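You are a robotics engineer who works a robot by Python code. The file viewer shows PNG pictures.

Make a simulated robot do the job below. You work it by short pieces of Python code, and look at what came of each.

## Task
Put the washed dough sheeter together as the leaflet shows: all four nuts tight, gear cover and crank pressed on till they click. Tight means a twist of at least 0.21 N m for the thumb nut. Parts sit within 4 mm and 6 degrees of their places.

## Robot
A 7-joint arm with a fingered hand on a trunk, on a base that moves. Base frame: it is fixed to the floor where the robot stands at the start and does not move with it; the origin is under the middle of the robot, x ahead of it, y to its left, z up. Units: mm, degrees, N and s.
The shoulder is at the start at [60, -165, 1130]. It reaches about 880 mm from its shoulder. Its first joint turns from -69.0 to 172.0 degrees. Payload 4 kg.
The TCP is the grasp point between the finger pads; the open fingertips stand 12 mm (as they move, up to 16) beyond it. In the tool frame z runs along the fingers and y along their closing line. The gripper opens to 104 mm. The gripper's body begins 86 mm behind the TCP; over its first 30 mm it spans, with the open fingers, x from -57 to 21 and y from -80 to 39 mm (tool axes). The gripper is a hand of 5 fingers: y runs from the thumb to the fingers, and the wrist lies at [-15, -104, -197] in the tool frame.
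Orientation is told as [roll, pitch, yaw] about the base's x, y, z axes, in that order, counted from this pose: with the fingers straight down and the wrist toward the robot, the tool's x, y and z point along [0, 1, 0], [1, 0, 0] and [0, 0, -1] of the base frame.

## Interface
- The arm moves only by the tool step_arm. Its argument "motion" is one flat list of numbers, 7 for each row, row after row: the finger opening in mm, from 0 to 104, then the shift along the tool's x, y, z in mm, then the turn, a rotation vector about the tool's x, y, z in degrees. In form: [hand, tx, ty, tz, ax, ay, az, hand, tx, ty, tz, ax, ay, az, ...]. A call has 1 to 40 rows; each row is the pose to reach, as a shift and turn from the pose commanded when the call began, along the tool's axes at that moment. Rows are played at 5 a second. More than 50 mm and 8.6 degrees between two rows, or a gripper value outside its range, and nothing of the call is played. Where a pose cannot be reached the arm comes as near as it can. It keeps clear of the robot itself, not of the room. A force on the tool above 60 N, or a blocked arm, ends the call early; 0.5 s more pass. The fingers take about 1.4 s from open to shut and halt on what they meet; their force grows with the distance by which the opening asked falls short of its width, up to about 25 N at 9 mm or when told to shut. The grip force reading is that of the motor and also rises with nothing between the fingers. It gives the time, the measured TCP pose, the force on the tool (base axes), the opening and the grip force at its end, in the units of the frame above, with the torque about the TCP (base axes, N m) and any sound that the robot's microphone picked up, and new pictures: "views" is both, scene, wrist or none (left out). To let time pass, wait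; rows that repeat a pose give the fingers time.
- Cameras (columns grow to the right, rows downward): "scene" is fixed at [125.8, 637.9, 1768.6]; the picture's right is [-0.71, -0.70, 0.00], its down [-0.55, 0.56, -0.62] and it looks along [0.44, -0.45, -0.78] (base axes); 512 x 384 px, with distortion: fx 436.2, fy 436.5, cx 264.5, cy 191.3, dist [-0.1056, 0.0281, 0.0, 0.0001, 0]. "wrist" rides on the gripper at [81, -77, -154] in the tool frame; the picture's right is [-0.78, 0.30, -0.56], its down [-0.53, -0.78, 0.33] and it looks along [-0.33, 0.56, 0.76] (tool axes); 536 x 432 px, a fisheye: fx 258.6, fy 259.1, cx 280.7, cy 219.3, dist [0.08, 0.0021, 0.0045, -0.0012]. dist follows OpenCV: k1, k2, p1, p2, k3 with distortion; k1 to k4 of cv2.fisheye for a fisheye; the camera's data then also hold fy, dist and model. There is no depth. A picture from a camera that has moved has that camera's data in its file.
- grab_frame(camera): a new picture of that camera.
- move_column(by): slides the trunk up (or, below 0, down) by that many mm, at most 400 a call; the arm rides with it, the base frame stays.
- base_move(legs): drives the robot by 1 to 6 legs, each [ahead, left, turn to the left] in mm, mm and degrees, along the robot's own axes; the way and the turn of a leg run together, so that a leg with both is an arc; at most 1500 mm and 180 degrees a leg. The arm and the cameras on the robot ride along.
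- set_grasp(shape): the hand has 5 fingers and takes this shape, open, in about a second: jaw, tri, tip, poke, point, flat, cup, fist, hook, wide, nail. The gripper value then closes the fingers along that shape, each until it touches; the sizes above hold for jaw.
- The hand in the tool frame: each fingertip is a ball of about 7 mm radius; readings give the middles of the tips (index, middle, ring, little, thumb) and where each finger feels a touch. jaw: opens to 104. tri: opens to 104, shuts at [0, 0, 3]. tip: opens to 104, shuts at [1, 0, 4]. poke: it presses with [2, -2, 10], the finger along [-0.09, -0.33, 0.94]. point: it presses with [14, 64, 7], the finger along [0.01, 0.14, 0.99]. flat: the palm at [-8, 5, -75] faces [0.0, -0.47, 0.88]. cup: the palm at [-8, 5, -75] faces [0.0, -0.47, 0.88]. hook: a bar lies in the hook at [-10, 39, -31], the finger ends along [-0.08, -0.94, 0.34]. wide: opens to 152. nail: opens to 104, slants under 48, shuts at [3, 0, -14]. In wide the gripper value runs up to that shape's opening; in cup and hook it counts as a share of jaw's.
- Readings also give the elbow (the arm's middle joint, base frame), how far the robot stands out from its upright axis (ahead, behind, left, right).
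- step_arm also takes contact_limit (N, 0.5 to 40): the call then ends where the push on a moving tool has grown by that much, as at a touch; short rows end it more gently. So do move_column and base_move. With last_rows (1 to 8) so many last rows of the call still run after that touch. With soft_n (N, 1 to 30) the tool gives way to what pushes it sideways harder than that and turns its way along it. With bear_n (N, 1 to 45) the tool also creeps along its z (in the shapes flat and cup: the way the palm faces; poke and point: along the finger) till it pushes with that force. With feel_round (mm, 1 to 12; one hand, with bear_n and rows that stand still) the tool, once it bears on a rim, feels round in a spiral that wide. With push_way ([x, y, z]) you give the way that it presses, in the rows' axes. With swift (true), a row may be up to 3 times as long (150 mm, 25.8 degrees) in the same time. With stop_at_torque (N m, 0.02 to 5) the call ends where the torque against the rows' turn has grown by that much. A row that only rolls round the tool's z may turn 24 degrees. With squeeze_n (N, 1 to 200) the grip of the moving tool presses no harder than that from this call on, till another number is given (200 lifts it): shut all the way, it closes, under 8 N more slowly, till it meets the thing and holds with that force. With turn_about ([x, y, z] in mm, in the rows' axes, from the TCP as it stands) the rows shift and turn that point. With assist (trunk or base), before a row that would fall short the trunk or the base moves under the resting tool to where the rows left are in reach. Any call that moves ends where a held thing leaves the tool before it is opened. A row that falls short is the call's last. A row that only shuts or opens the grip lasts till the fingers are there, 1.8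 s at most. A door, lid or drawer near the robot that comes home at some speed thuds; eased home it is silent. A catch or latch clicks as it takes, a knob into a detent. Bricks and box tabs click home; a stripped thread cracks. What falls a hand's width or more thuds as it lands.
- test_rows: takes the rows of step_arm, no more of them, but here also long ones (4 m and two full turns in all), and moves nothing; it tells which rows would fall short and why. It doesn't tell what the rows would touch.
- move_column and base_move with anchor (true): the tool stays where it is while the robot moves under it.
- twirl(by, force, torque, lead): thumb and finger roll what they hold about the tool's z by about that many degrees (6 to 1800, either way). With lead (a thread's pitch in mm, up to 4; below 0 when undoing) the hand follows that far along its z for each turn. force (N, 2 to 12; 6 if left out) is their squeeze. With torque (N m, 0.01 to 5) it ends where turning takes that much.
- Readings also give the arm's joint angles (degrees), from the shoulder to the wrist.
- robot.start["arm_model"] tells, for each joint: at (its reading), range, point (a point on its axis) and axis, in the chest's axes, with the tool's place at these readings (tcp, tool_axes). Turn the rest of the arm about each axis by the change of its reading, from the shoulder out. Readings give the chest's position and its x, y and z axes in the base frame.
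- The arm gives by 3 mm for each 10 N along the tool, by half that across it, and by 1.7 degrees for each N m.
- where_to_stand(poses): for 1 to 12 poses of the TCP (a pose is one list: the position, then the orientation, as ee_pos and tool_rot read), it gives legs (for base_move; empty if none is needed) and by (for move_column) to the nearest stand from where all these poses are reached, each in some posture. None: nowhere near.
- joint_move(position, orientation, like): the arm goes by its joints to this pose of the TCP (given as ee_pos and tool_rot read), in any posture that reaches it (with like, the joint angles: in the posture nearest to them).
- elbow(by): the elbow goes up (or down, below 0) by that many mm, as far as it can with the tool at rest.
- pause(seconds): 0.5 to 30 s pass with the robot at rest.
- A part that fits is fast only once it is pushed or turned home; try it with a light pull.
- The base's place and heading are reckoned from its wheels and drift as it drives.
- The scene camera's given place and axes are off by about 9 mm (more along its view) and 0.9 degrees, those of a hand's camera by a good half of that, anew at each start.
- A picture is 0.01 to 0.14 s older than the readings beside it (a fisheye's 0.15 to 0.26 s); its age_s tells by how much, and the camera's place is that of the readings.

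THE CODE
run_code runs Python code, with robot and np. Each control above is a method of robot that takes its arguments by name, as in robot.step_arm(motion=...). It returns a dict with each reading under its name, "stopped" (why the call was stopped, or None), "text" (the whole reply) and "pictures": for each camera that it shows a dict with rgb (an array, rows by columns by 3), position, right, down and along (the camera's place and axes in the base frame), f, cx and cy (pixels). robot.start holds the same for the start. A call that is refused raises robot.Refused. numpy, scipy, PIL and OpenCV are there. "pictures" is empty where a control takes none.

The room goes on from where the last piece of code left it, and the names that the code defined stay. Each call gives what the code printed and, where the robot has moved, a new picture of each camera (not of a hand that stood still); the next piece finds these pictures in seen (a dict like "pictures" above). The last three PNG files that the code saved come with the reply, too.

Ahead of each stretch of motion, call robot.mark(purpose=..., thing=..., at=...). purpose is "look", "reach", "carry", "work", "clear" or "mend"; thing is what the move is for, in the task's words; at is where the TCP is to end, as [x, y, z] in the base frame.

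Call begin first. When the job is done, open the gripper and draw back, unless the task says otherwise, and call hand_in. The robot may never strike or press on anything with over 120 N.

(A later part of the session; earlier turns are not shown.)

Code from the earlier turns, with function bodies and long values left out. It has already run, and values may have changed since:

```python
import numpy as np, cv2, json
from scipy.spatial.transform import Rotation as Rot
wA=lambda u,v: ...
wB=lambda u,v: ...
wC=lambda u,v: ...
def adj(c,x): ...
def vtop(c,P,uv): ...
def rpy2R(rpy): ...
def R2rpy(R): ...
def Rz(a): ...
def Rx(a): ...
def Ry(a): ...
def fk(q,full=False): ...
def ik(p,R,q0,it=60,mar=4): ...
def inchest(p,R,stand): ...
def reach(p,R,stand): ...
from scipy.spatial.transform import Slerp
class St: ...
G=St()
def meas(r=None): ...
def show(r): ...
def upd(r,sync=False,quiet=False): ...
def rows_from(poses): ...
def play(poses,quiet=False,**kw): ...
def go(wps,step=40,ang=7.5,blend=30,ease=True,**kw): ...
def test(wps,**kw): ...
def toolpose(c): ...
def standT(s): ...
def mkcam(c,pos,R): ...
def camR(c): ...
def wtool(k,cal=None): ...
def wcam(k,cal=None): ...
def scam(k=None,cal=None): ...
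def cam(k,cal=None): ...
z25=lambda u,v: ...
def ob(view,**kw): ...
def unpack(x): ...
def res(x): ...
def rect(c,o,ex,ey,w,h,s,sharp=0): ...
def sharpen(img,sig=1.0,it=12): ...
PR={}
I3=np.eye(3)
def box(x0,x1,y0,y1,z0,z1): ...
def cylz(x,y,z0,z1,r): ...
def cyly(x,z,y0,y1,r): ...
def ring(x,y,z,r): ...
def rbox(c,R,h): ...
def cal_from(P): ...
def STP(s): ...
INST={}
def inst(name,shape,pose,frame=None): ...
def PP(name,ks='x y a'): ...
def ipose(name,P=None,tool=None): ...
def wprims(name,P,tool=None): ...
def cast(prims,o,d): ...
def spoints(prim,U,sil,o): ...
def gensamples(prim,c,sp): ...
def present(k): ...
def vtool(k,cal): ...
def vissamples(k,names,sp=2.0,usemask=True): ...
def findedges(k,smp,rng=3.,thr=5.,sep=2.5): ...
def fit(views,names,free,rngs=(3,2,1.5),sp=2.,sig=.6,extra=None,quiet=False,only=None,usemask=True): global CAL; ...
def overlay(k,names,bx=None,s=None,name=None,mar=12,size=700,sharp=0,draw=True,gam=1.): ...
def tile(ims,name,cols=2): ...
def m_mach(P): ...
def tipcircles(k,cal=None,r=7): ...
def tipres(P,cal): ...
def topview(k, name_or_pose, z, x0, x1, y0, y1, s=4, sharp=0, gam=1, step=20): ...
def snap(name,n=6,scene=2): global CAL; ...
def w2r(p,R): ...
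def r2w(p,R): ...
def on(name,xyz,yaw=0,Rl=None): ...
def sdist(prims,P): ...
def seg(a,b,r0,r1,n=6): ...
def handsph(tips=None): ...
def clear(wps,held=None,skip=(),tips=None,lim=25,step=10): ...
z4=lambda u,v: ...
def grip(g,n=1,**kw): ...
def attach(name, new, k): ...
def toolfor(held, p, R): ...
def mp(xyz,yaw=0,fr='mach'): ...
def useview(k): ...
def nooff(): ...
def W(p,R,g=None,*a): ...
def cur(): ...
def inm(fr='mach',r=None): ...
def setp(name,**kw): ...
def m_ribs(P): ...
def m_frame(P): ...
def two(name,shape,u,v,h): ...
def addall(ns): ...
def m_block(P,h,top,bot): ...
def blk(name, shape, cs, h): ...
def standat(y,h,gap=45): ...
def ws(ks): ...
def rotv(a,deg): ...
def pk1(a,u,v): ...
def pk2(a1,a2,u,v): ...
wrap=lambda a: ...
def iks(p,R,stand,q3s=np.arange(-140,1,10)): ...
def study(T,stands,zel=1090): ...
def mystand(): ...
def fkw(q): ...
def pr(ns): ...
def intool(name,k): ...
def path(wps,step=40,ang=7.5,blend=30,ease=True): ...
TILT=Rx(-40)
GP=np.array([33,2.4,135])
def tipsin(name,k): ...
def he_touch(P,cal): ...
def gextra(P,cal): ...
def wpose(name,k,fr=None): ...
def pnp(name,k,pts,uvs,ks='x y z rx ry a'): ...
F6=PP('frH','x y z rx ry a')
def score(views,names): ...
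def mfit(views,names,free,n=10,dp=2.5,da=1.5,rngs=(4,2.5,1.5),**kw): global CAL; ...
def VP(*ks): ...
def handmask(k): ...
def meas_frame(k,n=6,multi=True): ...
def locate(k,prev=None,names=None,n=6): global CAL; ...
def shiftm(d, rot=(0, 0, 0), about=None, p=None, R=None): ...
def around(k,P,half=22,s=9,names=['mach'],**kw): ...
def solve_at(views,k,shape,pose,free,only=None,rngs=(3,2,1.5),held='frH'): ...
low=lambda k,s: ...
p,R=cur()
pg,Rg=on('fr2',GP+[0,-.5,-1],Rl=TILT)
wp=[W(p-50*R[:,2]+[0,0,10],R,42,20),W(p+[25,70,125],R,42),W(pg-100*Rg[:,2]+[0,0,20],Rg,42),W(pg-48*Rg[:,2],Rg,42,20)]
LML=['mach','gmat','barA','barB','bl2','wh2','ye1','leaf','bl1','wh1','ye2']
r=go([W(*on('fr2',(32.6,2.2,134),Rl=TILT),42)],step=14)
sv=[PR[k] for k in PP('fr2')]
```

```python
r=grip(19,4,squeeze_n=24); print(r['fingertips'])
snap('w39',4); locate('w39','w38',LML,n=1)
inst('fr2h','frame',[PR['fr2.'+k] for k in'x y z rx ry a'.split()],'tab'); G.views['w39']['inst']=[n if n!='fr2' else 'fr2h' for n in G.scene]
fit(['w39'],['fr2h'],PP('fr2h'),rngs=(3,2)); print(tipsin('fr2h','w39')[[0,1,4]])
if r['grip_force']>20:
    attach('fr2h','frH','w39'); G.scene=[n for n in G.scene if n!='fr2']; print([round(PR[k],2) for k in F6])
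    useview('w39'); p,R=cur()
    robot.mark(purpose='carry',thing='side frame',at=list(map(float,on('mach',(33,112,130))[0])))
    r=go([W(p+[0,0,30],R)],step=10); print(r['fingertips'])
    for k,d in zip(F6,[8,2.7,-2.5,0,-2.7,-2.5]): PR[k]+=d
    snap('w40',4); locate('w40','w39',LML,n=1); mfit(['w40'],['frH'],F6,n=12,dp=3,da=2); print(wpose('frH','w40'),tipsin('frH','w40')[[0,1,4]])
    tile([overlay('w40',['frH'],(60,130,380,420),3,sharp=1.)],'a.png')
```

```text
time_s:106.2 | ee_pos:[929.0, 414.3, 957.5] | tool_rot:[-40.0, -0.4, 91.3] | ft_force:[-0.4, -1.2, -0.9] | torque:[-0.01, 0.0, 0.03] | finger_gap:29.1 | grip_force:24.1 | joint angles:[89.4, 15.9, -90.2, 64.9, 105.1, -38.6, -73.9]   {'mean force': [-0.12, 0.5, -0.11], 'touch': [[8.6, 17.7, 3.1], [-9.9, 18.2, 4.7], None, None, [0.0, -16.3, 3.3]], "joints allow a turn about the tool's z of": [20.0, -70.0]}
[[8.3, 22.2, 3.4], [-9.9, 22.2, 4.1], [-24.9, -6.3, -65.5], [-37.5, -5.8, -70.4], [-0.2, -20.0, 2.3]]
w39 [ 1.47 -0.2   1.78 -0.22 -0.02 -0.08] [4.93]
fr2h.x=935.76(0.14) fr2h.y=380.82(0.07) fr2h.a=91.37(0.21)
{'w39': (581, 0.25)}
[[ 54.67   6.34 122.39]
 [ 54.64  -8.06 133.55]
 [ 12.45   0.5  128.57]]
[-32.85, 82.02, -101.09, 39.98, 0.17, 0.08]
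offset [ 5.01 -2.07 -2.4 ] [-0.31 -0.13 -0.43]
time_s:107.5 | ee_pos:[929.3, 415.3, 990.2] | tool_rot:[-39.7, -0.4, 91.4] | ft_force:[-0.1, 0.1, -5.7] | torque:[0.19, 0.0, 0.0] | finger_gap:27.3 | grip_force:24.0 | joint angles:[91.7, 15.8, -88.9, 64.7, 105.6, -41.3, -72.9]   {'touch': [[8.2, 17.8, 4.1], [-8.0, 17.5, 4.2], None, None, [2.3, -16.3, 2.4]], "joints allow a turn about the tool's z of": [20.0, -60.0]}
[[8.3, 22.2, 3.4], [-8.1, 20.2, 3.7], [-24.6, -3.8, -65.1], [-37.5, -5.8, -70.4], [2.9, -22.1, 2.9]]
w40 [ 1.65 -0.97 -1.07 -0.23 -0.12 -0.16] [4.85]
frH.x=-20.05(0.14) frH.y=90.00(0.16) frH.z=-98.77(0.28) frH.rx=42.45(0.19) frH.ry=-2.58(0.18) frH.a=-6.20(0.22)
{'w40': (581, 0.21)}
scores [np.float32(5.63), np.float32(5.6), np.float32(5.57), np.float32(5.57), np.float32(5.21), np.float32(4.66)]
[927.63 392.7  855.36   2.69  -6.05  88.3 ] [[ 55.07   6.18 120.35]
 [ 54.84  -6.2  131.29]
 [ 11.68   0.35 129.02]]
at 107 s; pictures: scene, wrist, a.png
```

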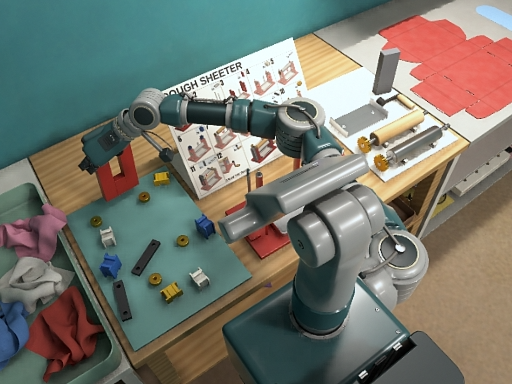

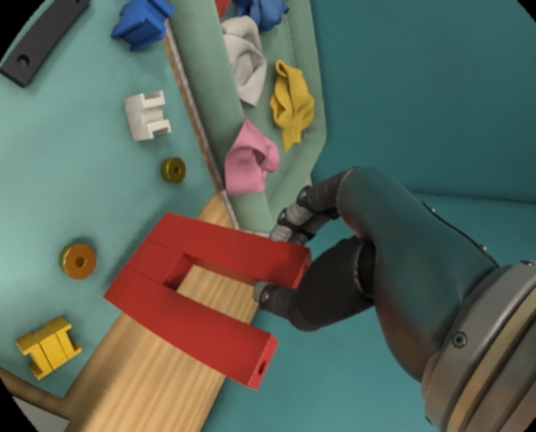

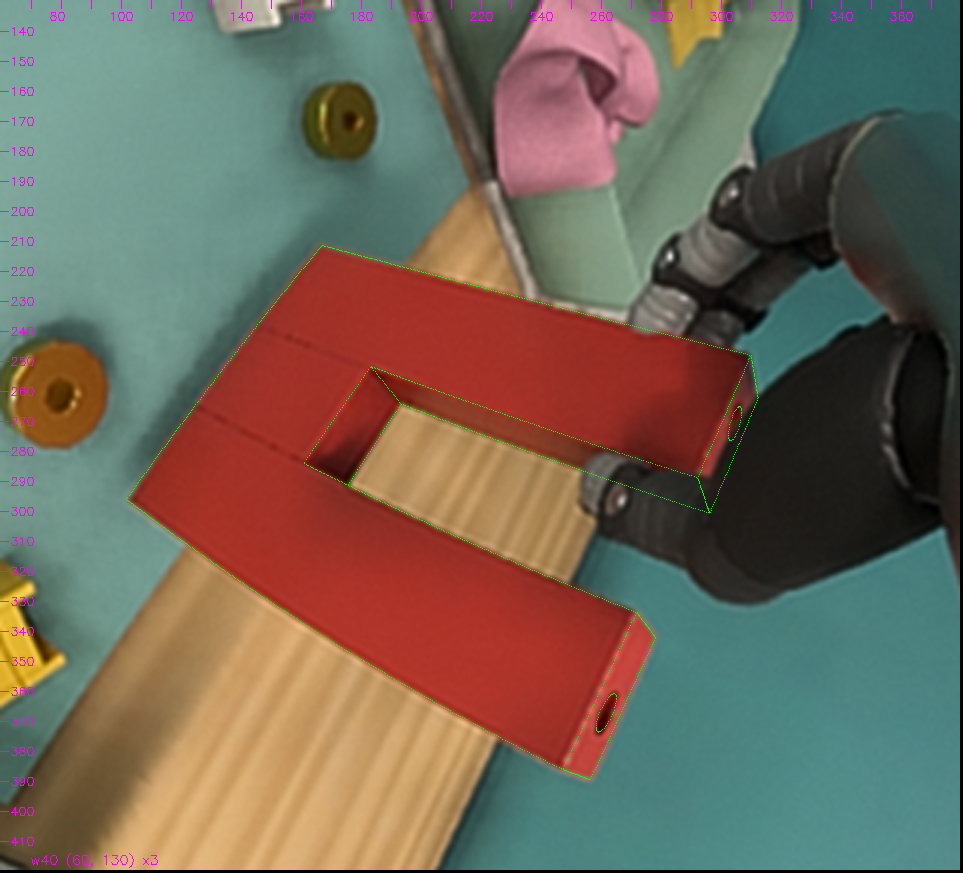

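```python
setp('frH',x=-24,y=87.5,z=-100.3,rx=42,ry=-3.3,a=-2.8)
nooff(); p,R=cur(); G.off=(np.array([-2,-1,2.]),np.eye(3)); p,R=cur()
pe,Re=toolfor('frH',*mp((0,PR['rdy'],PR['rh']+14)))
wp=[W(p+[-60,10,120],R,None,25),W(pe+[60,70,22],Rz(15)@Re,None,28),W(pe+[0,0,14],Re,None,22),W(pe,Re,None,10)]
clear(wp,'frH',skip=['gmat'],lim=40)
r=go(wp,blend=50,ang=5); print(r['elbow'],r['fingertips'])
r=robot.pause(seconds=.8); upd(r,quiet=True)
MN=['mach','leaf','gmat','wmat','ribs','frR']
snap('w41',8); locate('w41',None,n=8)
mfit(['w41'],['frH'],F6); print(wpose('frH','w41','mach'),tipsin('frH','w41')[[0,1,4]])
tile([overlay('w41',['frH','mach','frR'],(0,130,380,432),3,sharp=1.),overlay('S:w41',['frH','mach'],(220,80,320,210),7)],'a.png')
```

```text
clearance {'mach/held': (12.9, '42/42'), 'nutD/held': (33.7, '1/42')}
time_s:114.0 | ee_pos:[636.5, 203.1, 1150.5] | tool_rot:[-42.2, 3.9, -11.9] | ft_force:[0.9, 0.1, -4.9] | torque:[-0.01, -0.22, 0.02] | finger_gap:27.0 | grip_force:22.5 | joint angles:[144.1, 28.2, -116.6, 115.3, 88.9, -100.4, 57.1]   {'touch': [[9.6, 17.9, 3.9], [-8.3, 17.2, 3.2], None, None, [1.2, -17.3, 2.1]], "joints allow a turn about the tool's z of": [90.0, -140.0]}
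[396.5, 81.6, 1377.6] [[7.8, 22.6, 4.3], [-9.5, 22.0, 4.1], [-24.6, -3.8, -65.1], [-37.5, -5.8, -70.4], [1.6, -21.9, 3.1]]
w41 [-4.54 -2.15  3.35  0.1   0.19 -0.25] [5.8, 5.79, 4.48, 4.47, 4.47, 4.29, 4.17, 3.44]
frH.x=-20.36(0.14) frH.y=90.58(0.15) frH.z=-99.35(0.27) frH.rx=43.32(0.18) frH.ry=-3.04(0.18) frH.a=-4.87(0.20)
{'w41': (567, 0.21)}
scores [np.float32(6.32), np.float32(6.22), np.float32(5.94), np.float32(5.51), np.float32(4.84), np.float32(4.6)]
[  2.84 113.83 187.31   1.05  -1.34  -2.3 ] [[ 54.8    5.96 121.22]
 [ 55.68  -6.52 133.2 ]
 [ 12.53   0.24 130.52]]
at 115 s; pictures: scene, wrist, a.png
```

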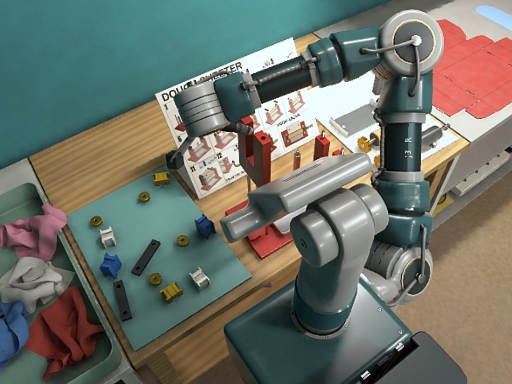

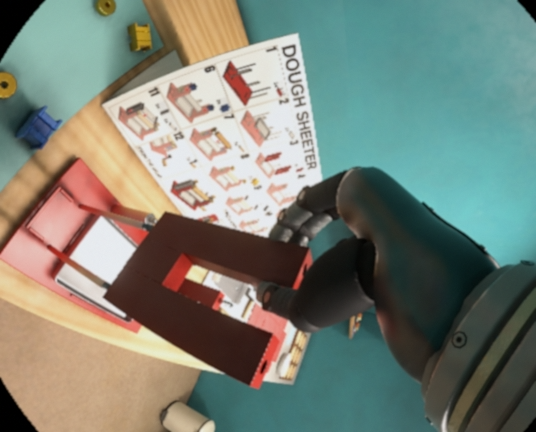

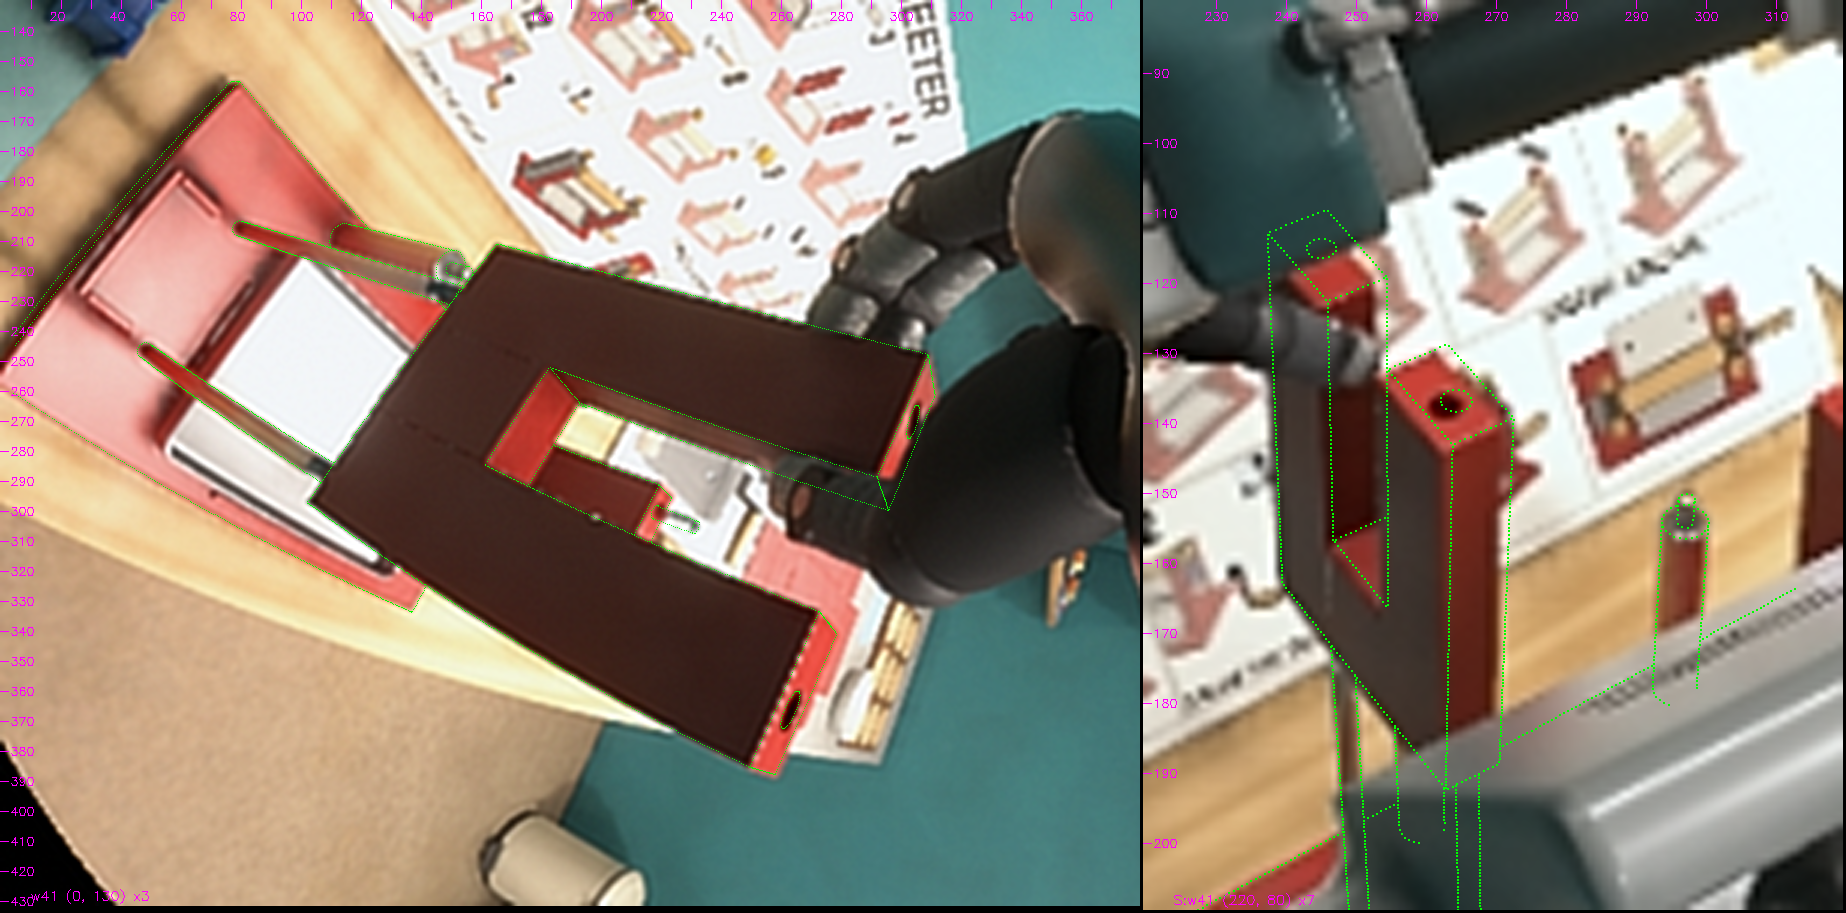

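```python
AIM=np.array([-.3,PR['rdy']+1.6,0,0,-.05,-.6])
def correct(k,dz,name='frH',aim=None,tol=None):
    m=wpose(name,k,'mach'); d=(AIM if aim is None else aim)-m; useview(k)
    return go([W(*shiftm((d[0],d[1],dz),(0,d[4],d[5]),about=m[:3]))],step=2.5,ang=.8,ease=False)
correct('w41',-3)
r=robot.pause(seconds=.6); upd(r,quiet=True)
snap('w42',6); locate('w42','w41',n=2); mfit(['w42'],['frH'],F6,n=4,dp=1.5,da=1); print(wpose('frH','w42','mach'))
```

```text
offset [-2.93 -0.29  0.12] [-0.21 -0.11 -0.59]
time_s:116.0 | ee_pos:[634.4, 201.5, 1148.7] | tool_rot:[-42.0, 5.4, -10.3] | ft_force:[0.6, -0.2, -5.6] | torque:[-0.01, -0.21, 0.0] | finger_gap:26.3 | grip_force:21.1 | joint angles:[143.6, 29.0, -116.3, 115.5, 89.0, -99.7, 55.3]   {'touch': [[9.5, 18.0, 4.2], [-7.7, 17.0, 3.4], None, None, [0.1, -17.4, 2.2]], "joints allow a turn about the tool's z of": [90.0, -140.0]}
w42 [-3.22 -2.08  2.04  0.14  0.16 -0.25] [5.83, 5.83]
frH.x=-22.28(0.16) frH.y=90.49(0.14) frH.z=-99.19(0.26) frH.rx=43.74(0.17) frH.ry=-3.62(0.18) frH.a=-3.20(0.20)
{'w42': (571, 0.19)}
scores [np.float32(6.32), np.float32(6.32), np.float32(6.32), np.float32(5.81)]
[ -2.42 112.52 184.67   1.76   0.76   0.84]
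at 117 s; pictures: scene, wrist
```

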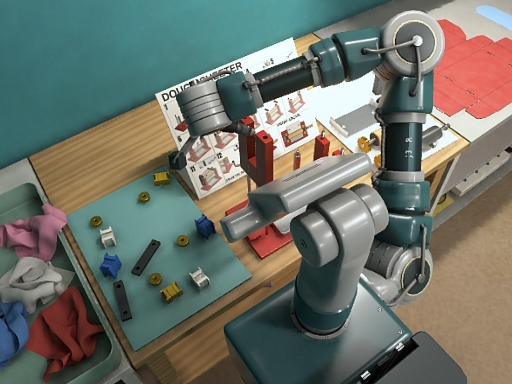

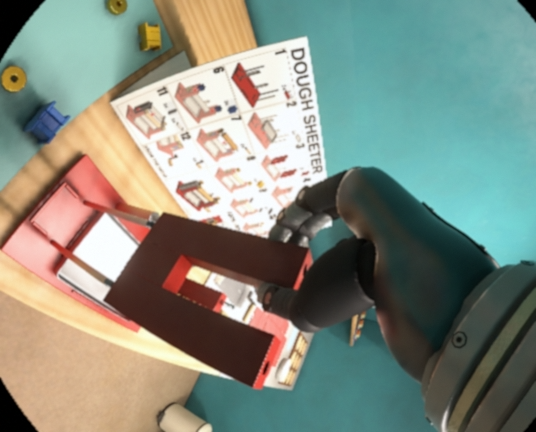

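```python
correct('w42',-2)
snap('w43',6); locate('w43','w42',n=2); mfit(['w43'],['frH'],F6,n=4,dp=1.5,da=1); m=wpose('frH','w43','mach'); print(m)
d=AIM-m
if np.abs(d[:2]).max()<1.6 and abs(d[5])<1.2:
    useview('w43')
    r=go([W(*shiftm((d[0],d[1],-1.5),(0,0,d[5]),about=m[:3])),W(*shiftm((d[0],d[1],-20),(0,0,d[5]),about=m[:3]))],step=2,contact_limit=4,ease=False,blend=.1); print(inm())
    snap('w44',6); locate('w44','w43',n=2); mfit(['w44'],['frH'],F6,n=4,dp=1.5,da=1); print(wpose('frH','w44','mach'))
```

```text
offset [-2.95 -0.57  0.03] [ 0.05 -0.04 -0.78]
time_s:117.6 | ee_pos:[634.8, 200.4, 1145.3] | tool_rot:[-42.0, 4.7, -11.8] | ft_force:[-0.2, -0.1, -5.8] | torque:[-0.04, -0.22, 0.03] | finger_gap:26.3 | grip_force:20.6 | joint angles:[143.4, 28.6, -116.7, 115.6, 88.6, -100.2, 57.1]   {'touch': [[8.5, 17.9, 3.4], [-8.5, 16.9, 4.3], None, None, [0.1, -16.8, 2.0]], "joints allow a turn about the tool's z of": [90.0, -140.0]}
w43 [-2.76 -1.06  4.44 -0.08  0.15 -0.08] [5.83, 5.83]
frH.x=-22.60(0.15) frH.y=90.15(0.15) frH.z=-99.52(0.26) frH.rx=43.60(0.17) frH.ry=-3.64(0.18) frH.a=-2.97(0.20)
{'w43': (563, 0.17)}
scores [np.float32(6.42), np.float32(6.42), np.float32(6.33), np.float32(6.21)]
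[  0.1  111.43 183.45   1.34   0.09  -0.2 ]
offset [-2.12 -0.17  0.83] [-0.23  0.01 -0.57]
time_s:119.1 | ee_pos:[635.4, 202.3, 1143.1] | tool_rot:[-42.0, 4.6, -11.8] | ft_force:[0.1, -0.2, -4.3] | torque:[-0.02, -0.27, 0.02] | finger_gap:26.4 | grip_force:20.6 | joint angles:[143.0, 28.6, -116.8, 116.0, 88.3, -100.1, 57.7] | STOP: stopped in row 5: the force on the tool changed by as much as was asked; the commanded pose now lies on the row's line, as far along as the tool got {'touch': [[8.7, 17.6, 3.7], [-7.9, 16.1, 3.4], None, None, [-1.3, -16.4, 1.8]], "joints allow a turn about the tool's z of": [90.0, -140.0], 'stopped in row 5': "the force on the tool changed by as much as was asked; the commanded pose now lies on the row's line, as far along as the tool got"}
[ 36.58 114.44 309.15 -42.     4.6   -0.4 ]
w44 [-3.59 -2.54  2.44  0.15  0.13 -0.32] [5.83, 5.82]
frH.x=-23.09(0.16) frH.y=89.62(0.14) frH.z=-99.07(0.26) frH.rx=43.80(0.17) frH.ry=-3.99(0.18) frH.a=-2.31(0.20)
{'w44': (568, 0.17)}
scores [np.float32(6.46), np.float32(6.46), np.float32(6.45), np.float32(5.19)]
[ -0.55 112.14 178.94   1.8    0.21   0.28]
at 119 s; pictures: scene, wrist
```

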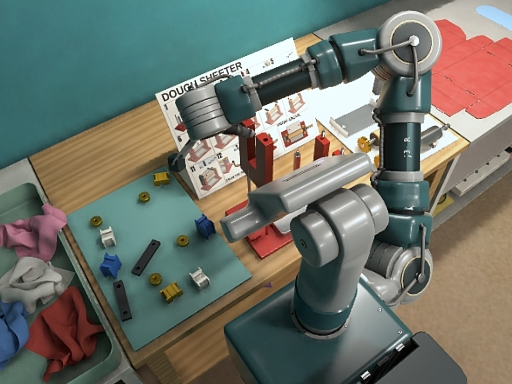

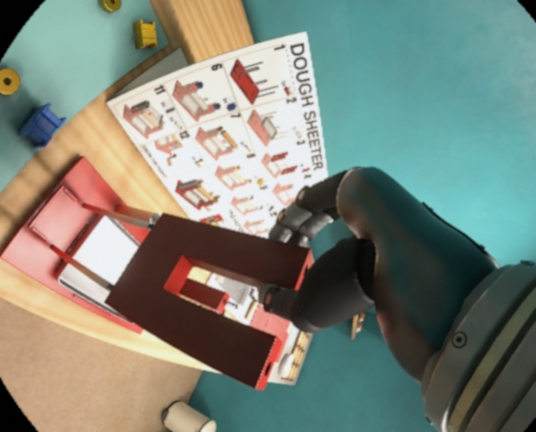

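```python
nooff()
go([W(*shiftm((.3,0,1.2),(0,0,-.85),about=(0,110.5,177)))],step=2,ease=False)
r=go([W(*shiftm((0,0,-17)))],step=2,contact_limit=4.5,ease=False); print(inm())
snap('w45',6); locate('w45','w44',n=2); mfit(['w45'],['frH'],F6,n=4,dp=1.5,da=1); print(wpose('frH','w45','mach'))
```

```text
time_s:119.8 | ee_pos:[635.4, 199.9, 1142.7] | tool_rot:[-42.0, 4.7, -12.8] | ft_force:[0.3, 0.8, -5.1] | torque:[0.0, -0.14, -0.02] | finger_gap:27.6 | grip_force:24.0 | joint angles:[143.0, 28.3, -116.8, 115.2, 88.8, -100.7, 57.9]   {'touch': [[9.6, 17.2, 3.6], [-9.1, 16.6, 3.7], None, None, [-0.3, -16.9, 2.1]], "joints allow a turn about the tool's z of": [80.0, -140.0]}
time_s:121.9 | ee_pos:[635.9, 198.9, 1126.9] | tool_rot:[-41.9, 4.7, -12.8] | ft_force:[0.2, -0.2, -5.4] | torque:[-0.02, -0.18, 0.03] | finger_gap:27.1 | grip_force:23.2 | joint angles:[141.4, 28.4, -117.5, 116.9, 87.5, -100.0, 60.2]   {'touch': [[8.6, 17.8, 4.1], [-8.0, 17.0, 3.9], None, None, [-1.5, -16.5, 2.0]], "joints allow a turn about the tool's z of": [90.0, -150.0]}
[ 37.74 111.21 292.95 -41.9    4.7   -1.4 ]
w45 [-4.37 -0.91  2.66  0.11  0.15 -0.29] [5.81, 4.8]
frH.x=-22.59(0.16) frH.y=88.32(0.14) frH.z=-100.54(0.26) frH.rx=42.70(0.17) frH.ry=-3.58(0.18) frH.a=-2.91(0.20)
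{'w45': (566, 0.19)}
scores [np.float32(6.49), np.float32(6.48), np.float32(6.45), np.float32(4.23)]
[ -0.73 110.22 163.49   0.72   0.24  -1.44]
at 122 s; pictures: scene, wrist
```

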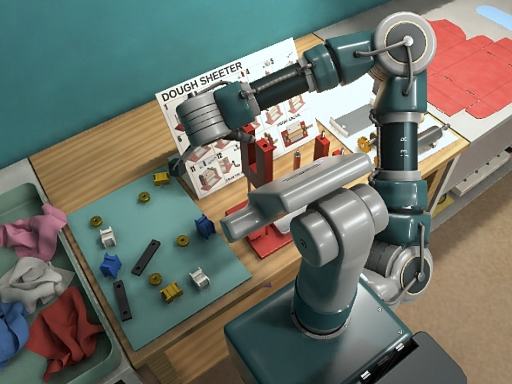

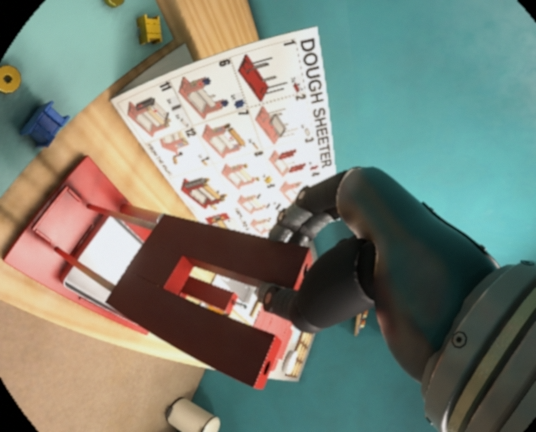

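```python
r=go([W(*shiftm((0,2,-30),(0,0,.8),about=(0,110.5,300))),W(*shiftm((0,2.5,-150),(0,0,.8),about=(0,110.5,300)))],step=14,blend=5); print(inm(),r['elbow'])
if abs(r['ft_force'][2]+6)<2.5 and np.hypot(*r['ft_force'][:2])<6:
    r=go([W(*shiftm((0,0,-22)))],step=3,contact_limit=7,ease=False); print(inm(),r['elbow'])
snap('w46',4); locate('w46','w45',n=3); mfit(['w46'],['frH'],F6,n=4,dp=1.5,da=1); print(wpose('frH','w46','mach'))
```

```text
time_s:125.3 | ee_pos:[636.1, 202.8, 976.1] | tool_rot:[-42.3, 4.7, -12.3] | ft_force:[0.3, -1.3, -5.7] | torque:[-0.03, -0.17, 0.09] | finger_gap:27.7 | grip_force:24.5 | joint angles:[126.4, 23.4, -127.0, 124.2, 73.5, -93.7, 79.6]   {'touch': [[7.8, 17.3, 3.7], [-7.6, 17.2, 3.7], None, None, [-0.3, -16.6, 2.1]], "joints allow a turn about the tool's z of": [100.0, -190.0]}
[ 37.16 115.07 142.15 -42.3    4.7   -0.9 ] [471.8, 89.4, 1311.8]
time_s:127.1 | ee_pos:[634.7, 203.1, 966.2] | tool_rot:[-42.3, 4.7, -12.3] | ft_force:[-1.7, -2.7, -1.9] | torque:[-0.02, -0.18, 0.04] | finger_gap:26.7 | grip_force:22.5 | joint angles:[125.0, 23.0, -127.5, 123.9, 72.5, -93.7, 80.4] | STOP: stopped in row 6: the force on the tool changed by as much as was asked; the commanded pose now lies on the row's line, as far along as the tool got {'touch': [[7.4, 18.0, 4.5], [-7.8, 16.8, 4.0], None, None, [-1.7, -17.5, 1.8]], "joints allow a turn about the tool's z of": [100.0, -190.0], 'stopped in row 6': "the force on the tool changed by as much as was asked; the commanded pose now lies on the row's line, as far along as the tool got"}
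[ 35.73 115.09 132.25 -42.3    4.7   -0.9 ] [478.5, 92.3, 1304.8]
w46 [-3.02 -1.91  1.43  0.04 -0.01 -0.31] [5.46, 5.46, 4.37]
frH.x=-22.20(0.15) frH.y=88.28(0.21) frH.z=-100.62(0.25) frH.rx=43.04(0.21) frH.ry=-4.38(0.21) frH.a=-2.62(0.23)
{'w46': (529, 0.22)}
scores [np.float32(5.72), np.float32(5.72), np.float32(5.72), np.float32(4.9)]
[  0.89 111.46   1.92   0.67  -0.28  -0.17]
at 127 s; pictures: scene, wrist
```

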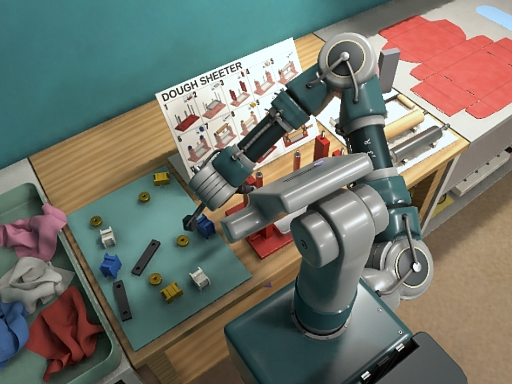

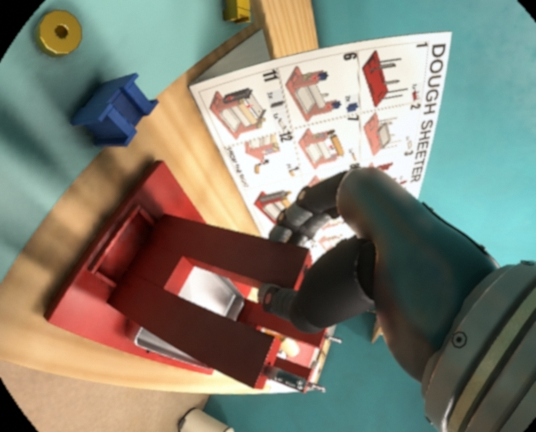

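```python
nooff(); p,R=cur()
robot.mark(purpose='clear',thing='side frame',at=list(map(float,p-60*R[:,2])))
r=grip(42,1)
G.scene=[n for n in G.scene if n!='frH']+['frL']; inst('frL','frame',[0,PR['rdy'],0,0,0,0],'mach'); MN=['mach','leaf','gmat','wmat','frR','frL']
BT=Rz(90)@Rx(-15)
pg,Rg=on('wh1',(-.9,0,18.5),Rl=BT)
robot.mark(purpose='reach',thing='white bearing block',at=list(map(float,pg)))
Rm=Slerp([0,1],Rot.from_matrix([R,Rg]))(.35).as_matrix()
wp=[W(p-50*R[:,2]+[0,0,10],R,42,20),W(p+[-10,125,75],Rm,46),W(pg+[0,0,60],Rg,46,30)]
clear(wp,lim=30); r=go(wp,blend=35); print(r['elbow'])
LML=['mach','gmat','barA','barB','bl2','wh2','ye1','leaf','bl1','wh1','ye2','frL','frR']
snap('w47',6); locate('w47',None,LML,n=6); sv=[PR[k] for k in PP('wh1')]; fit(['w47'],['wh1'],PP('wh1'),rngs=(3,2)); print(sv,tipsin('wh1','w47')[[0,1,4]])
tile([overlay('w47',LML,(60,100,380,420),3,sharp=1.)],'a.png')
```

```text
time_s:129.0 | ee_pos:[634.8, 202.9, 966.5] | tool_rot:[-42.3, 4.7, -12.3] | ft_force:[-0.7, -0.8, -0.5] | torque:[-0.02, -0.01, 0.01] | finger_gap:42.2 | grip_force:0.3 | joint angles:[125.1, 23.2, -127.4, 123.9, 72.5, -93.6, 80.2]   {'mean force': [-0.29, -0.45, -0.34], "joints allow a turn about the tool's z of": [100.0, -190.0]}
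clearance {'mach/fing': (18.3, '1/36'), 'mach/thumb': (21.1, '1/36'), 'frL/fing': (7.4, '1/36'), 'frL/thumb': (2.4, '1/36')}
time_s:133.5 | ee_pos:[584.6, 412.1, 906.5] | tool_rot:[-15.2, -0.4, 83.5] | ft_force:[0.4, 0.5, 1.0] | torque:[-0.01, -0.04, 0.02] | finger_gap:45.6 | grip_force:0.1 | joint angles:[109.2, 36.4, -117.1, 132.3, 69.8, -31.7, 7.9]   {"joints allow a turn about the tool's z of": [130.0, -200.0]}
[472.1, 25.3, 1219.1]
w47 [ 2.02  2.37  1.43 -0.14 -0.09 -0.06] [4.62, 4.42, 3.93, 3.92, 2.97, 2.96]
wh1.x=587.13(0.17) wh1.y=410.08(0.13) wh1.a=-5.92(0.49)
{'w47': (253, 0.29)}
[586.688576730759, 410.02682443962846, -6.435504363657019] [[ -7.    32.53  71.32]
 [ 11.    31.67  76.37]
 [  1.2  -28.66  75.31]]
at 134 s; pictures: scene, wrist, a.png
```

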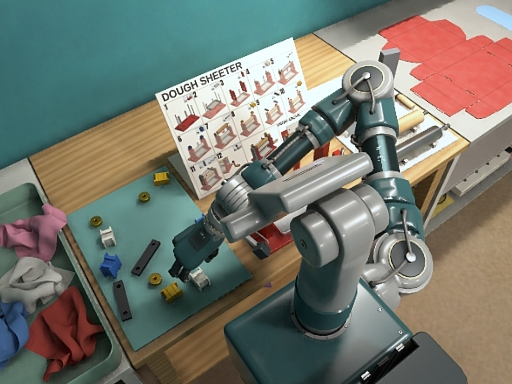

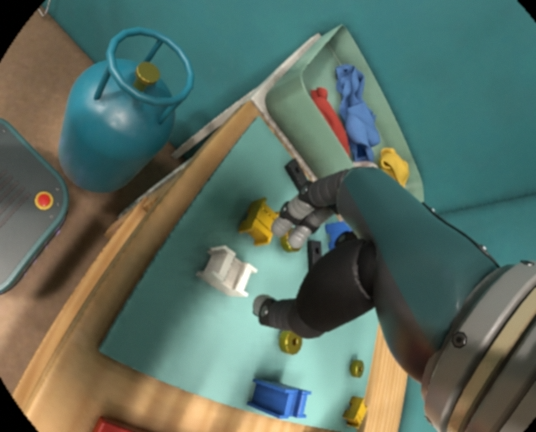

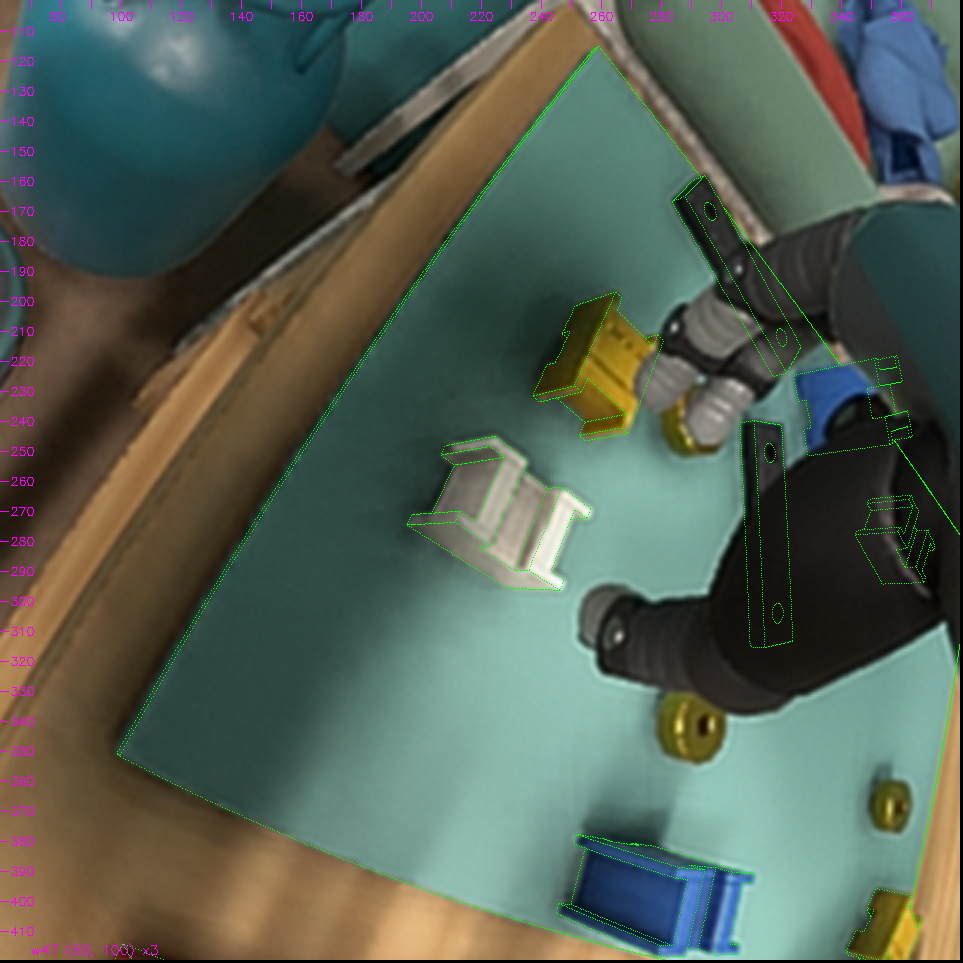

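```python
def armclear(k=None):
    p,R=r2w(*meas()); wr=p+R@[-15,-104,-197]; el=r2w(np.array(G.last['elbow']),I3)[0]; s=np.array(seg(wr,el,50,38,4)[:1]+seg(wr+(el-wr)*.2,el-(el-wr)*.15,40,45,8)+[(*el,62)])
    return {n:round(float((sdist(wprims(n,PR),s[:,:3])-s[:,3]).min())) for n in G.scene if INST[n][1]!='tool' and (sdist(wprims(n,PR),s[:,:3])-s[:,3]).min()<70}
useview('w47')
r=go([W(*on('wh1',(-.9,0,18),Rl=BT),46)],step=16); print(armclear())
snap('w48',4); locate('w48','w47',[n for n in LML if n!='wh1'],n=1); sv=[PR[k] for k in PP('wh1')]; fit(['w48'],['wh1'],PP('wh1'),rngs=(3,2)); print(sv,tipsin('wh1','w48')[[0,1,4]])
tile([overlay('w48',['wh1'],(210,200,330,340),6,sharp=1.)],'a.png')
```

```text
offset [ 1.95  2.04 -0.75] [ 0.21 -0.37  0.06]
time_s:134.9 | ee_pos:[583.3, 411.2, 846.1] | tool_rot:[-14.7, -0.1, 84.1] | ft_force:[-0.3, -0.9, -0.6] | torque:[0.04, 0.01, 0.01] | finger_gap:45.6 | grip_force:0.0 | joint angles:[98.9, 35.7, -118.7, 129.7, 57.3, -31.5, 10.7]   {"joints allow a turn about the tool's z of": [90.0, -10.0]}
{'mach': 35, 'frL': 51}
w48 [ 1.66  1.9   1.22 -0.19 -0.12 -0.01] [4.68]
wh1.x=587.01(0.21) wh1.y=409.82(0.19) wh1.a=-6.08(0.53)
{'w48': (192, 0.34)}
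[587.1289190734648, 410.0804913608556, -5.922664198131679] [[ -8.73  31.3   11.63]
 [  9.32  30.7   16.53]
 [  0.28 -29.74  15.94]]
at 135 s; pictures: scene, wrist, a.png
```

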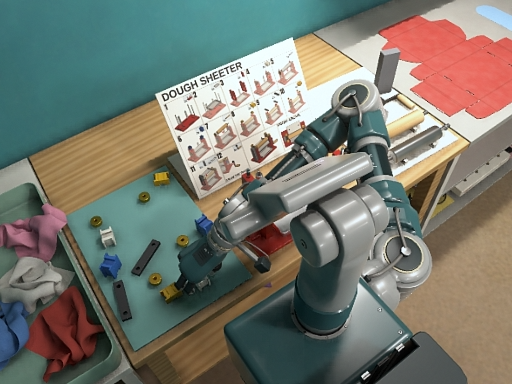

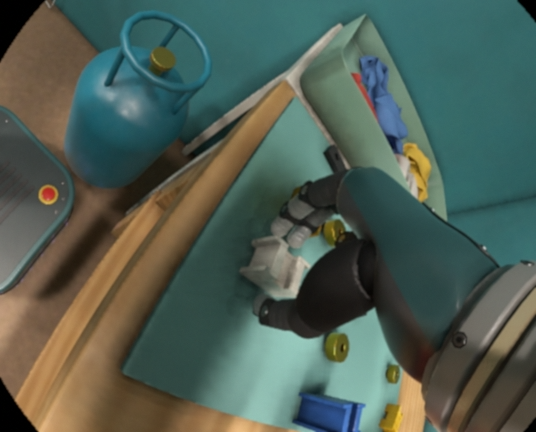

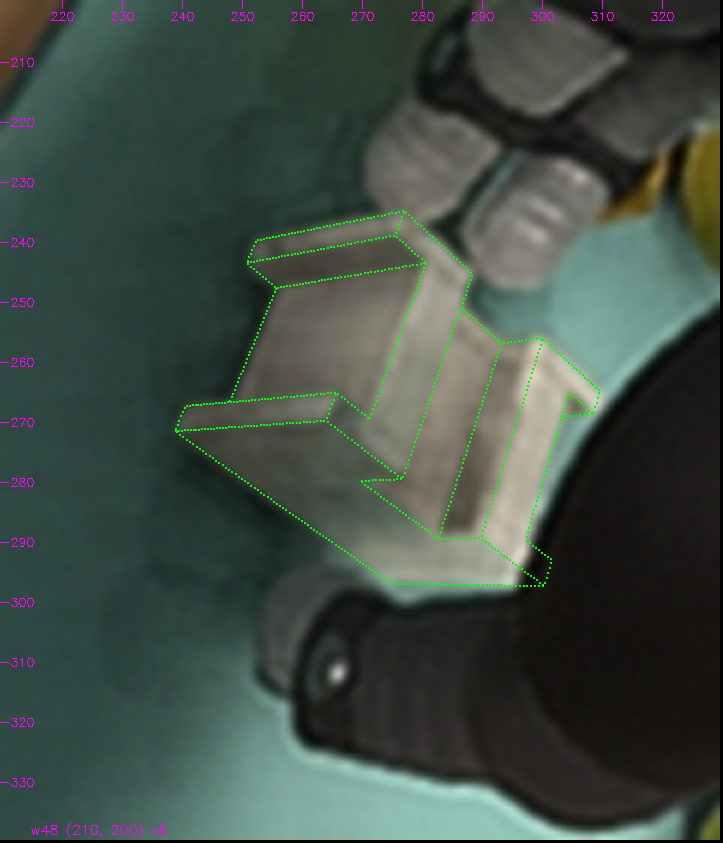

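```python
def pick(name,new,k,g,sq,names=None,prev=None,minf=None):
    r=grip(g,3,squeeze_n=sq)
    if r['grip_force']<(minf or .75*sq): r=grip(g,3)
    print(r['fingertips'])
    snap(k,4); locate(k,prev,[n for n in (names or LML) if n!=name],n=1)
    inst(name+'g',INST[name][0],[PR[name+'.'+a] for a in'x y z rx ry a'.split()],INST[name][1]); G.views[k]['inst']=[n if n!=name else name+'g' for n in G.scene]
    fit([k],[name+'g'],PP(name+'g'),rngs=(4,3,2)); print(tipsin(name+'g',k)[[0,1,4]])
    attach(name+'g',new,k); G.scene=[n for n in G.scene if n!=name]; print([round(PR[a],2) for a in PP(new,'x y z rx ry a')])
    return r
nooff(); p,R=cur(); go([W(p+[0,0,-1.5],R)],ease=False,quiet=True)
r=pick('wh1','bH','w49',16,10,prev='w48'); B6=PP('bH','x y z rx ry a')
if r['grip_force']>6:
    G.off=(np.array([-4,-1.5,2.]),np.eye(3)); p,R=cur()
    pe,Re=toolfor('bH',*mp((0,-PR['rdy'],PR['Fh']+14)))
    robot.mark(purpose='carry',thing='white bearing block',at=list(map(float,pe-[0,0,75])))
    wp=[W(p+[0,0,60],R,None,25),W(p+[0,-70,215],R),W(pe+[0,40,48],Re),W(pe+[0,0,40],Re,None,25),W(pe,Re,None,15)]
    clear(wp,'bH',skip=['gmat'],lim=25); r=go(wp,blend=40); print(r['elbow'],armclear())
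    snap('w50',8); locate('w50','w46',MN,n=8); mfit(['w50'],['bH'],B6,n=6,dp=1,da=2); print(wpose('bH','w50','mach'))
    tile([overlay('w50',['bH','frR','frL','mach'],(60,100,400,432),4,sharp=1.)],'a.png')
```

```text
time_s:137.2 | ee_pos:[583.0, 411.8, 845.3] | tool_rot:[-14.7, -0.1, 84.1] | ft_force:[0.2, -0.5, 0.7] | torque:[-0.01, 0.0, 0.01] | finger_gap:23.8 | grip_force:10.2 | joint angles:[98.6, 35.8, -118.8, 129.6, 57.1, -31.4, 10.6]   {'mean force': [-0.03, 0.23, 0.22], 'touch': [[9.1, 13.2, 3.9], [-8.1, 12.9, 4.2], None, None, [-0.2, -14.4, 2.8]], "joints allow a turn about the tool's z of": [90.0, -10.0]}
[[8.1, 18.5, 4.1], [-9.0, 18.5, 4.2], [-25.6, -7.4, -62.4], [-35.7, -7.2, -67.3], [0.2, -19.8, 2.2]]
w49 [ 0.98  1.97 -1.19 -0.18 -0.13 -0.03] [4.51]
wh1g.x=587.55(0.33) wh1g.y=408.06(0.52) wh1g.a=-9.43(1.15)
{'w49': (89, 0.39)}
[[ -9.14  20.15   8.3 ]
 [  7.39  21.21  12.57]
 [  0.45 -17.61  12.19]]
[-2.18, 2.66, -14.14, -0.91, 14.79, -93.78]
clearance {'mach/fing': (23.7, '55/55'), 'mach/thumb': (24.4, '55/55'), 'mach/held': (10.6, '55/55'), 'frR/fing': (19.1, '55/55'), 'frR/thumb': (20.1, '55/55'), 'frR/held': (12.0, '55/55')}
time_s:142.4 | ee_pos:[559.6, -7.4, 1008.4] | tool_rot:[-14.7, 0.0, 82.2] | ft_force:[-0.6, 0.5, -0.8] | torque:[-0.01, -0.01, -0.03] | finger_gap:23.1 | grip_force:9.8 | joint angles:[114.5, 89.8, -102.6, 100.1, 127.0, -82.9, -85.5]   {'touch': [[8.7, 12.9, 4.1], [-8.2, 13.2, 4.0], None, None, [0.9, -15.6, 2.6]], "joints allow a turn about the tool's z of": [220.0, -110.0]}
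[196.8, -82.7, 1139.6] {}
w50 [-4.13 -0.05 -0.86 -0.15 -0.4  -0.35] [4.91, 4.91, 4.9, 4.88, 4.87, 4.86, 4.51, 4.4]
bH.x=-5.08(1.20) bH.y=4.42(0.87) bH.z=-8.53(2.63) bH.rx=-1.22(0.85) bH.ry=14.48(1.22) bH.a=-91.71(1.04)
{'w50': (93, 0.18)}
scores [np.float32(5.51), np.float32(5.51), np.float32(5.4), np.float32(5.39), np.float32(5.18), np.float32(4.47)]
[  -1.42 -111.89  163.49   -0.76   -0.64    1.65]
at 142 s; pictures: scene, wrist, a.png
```

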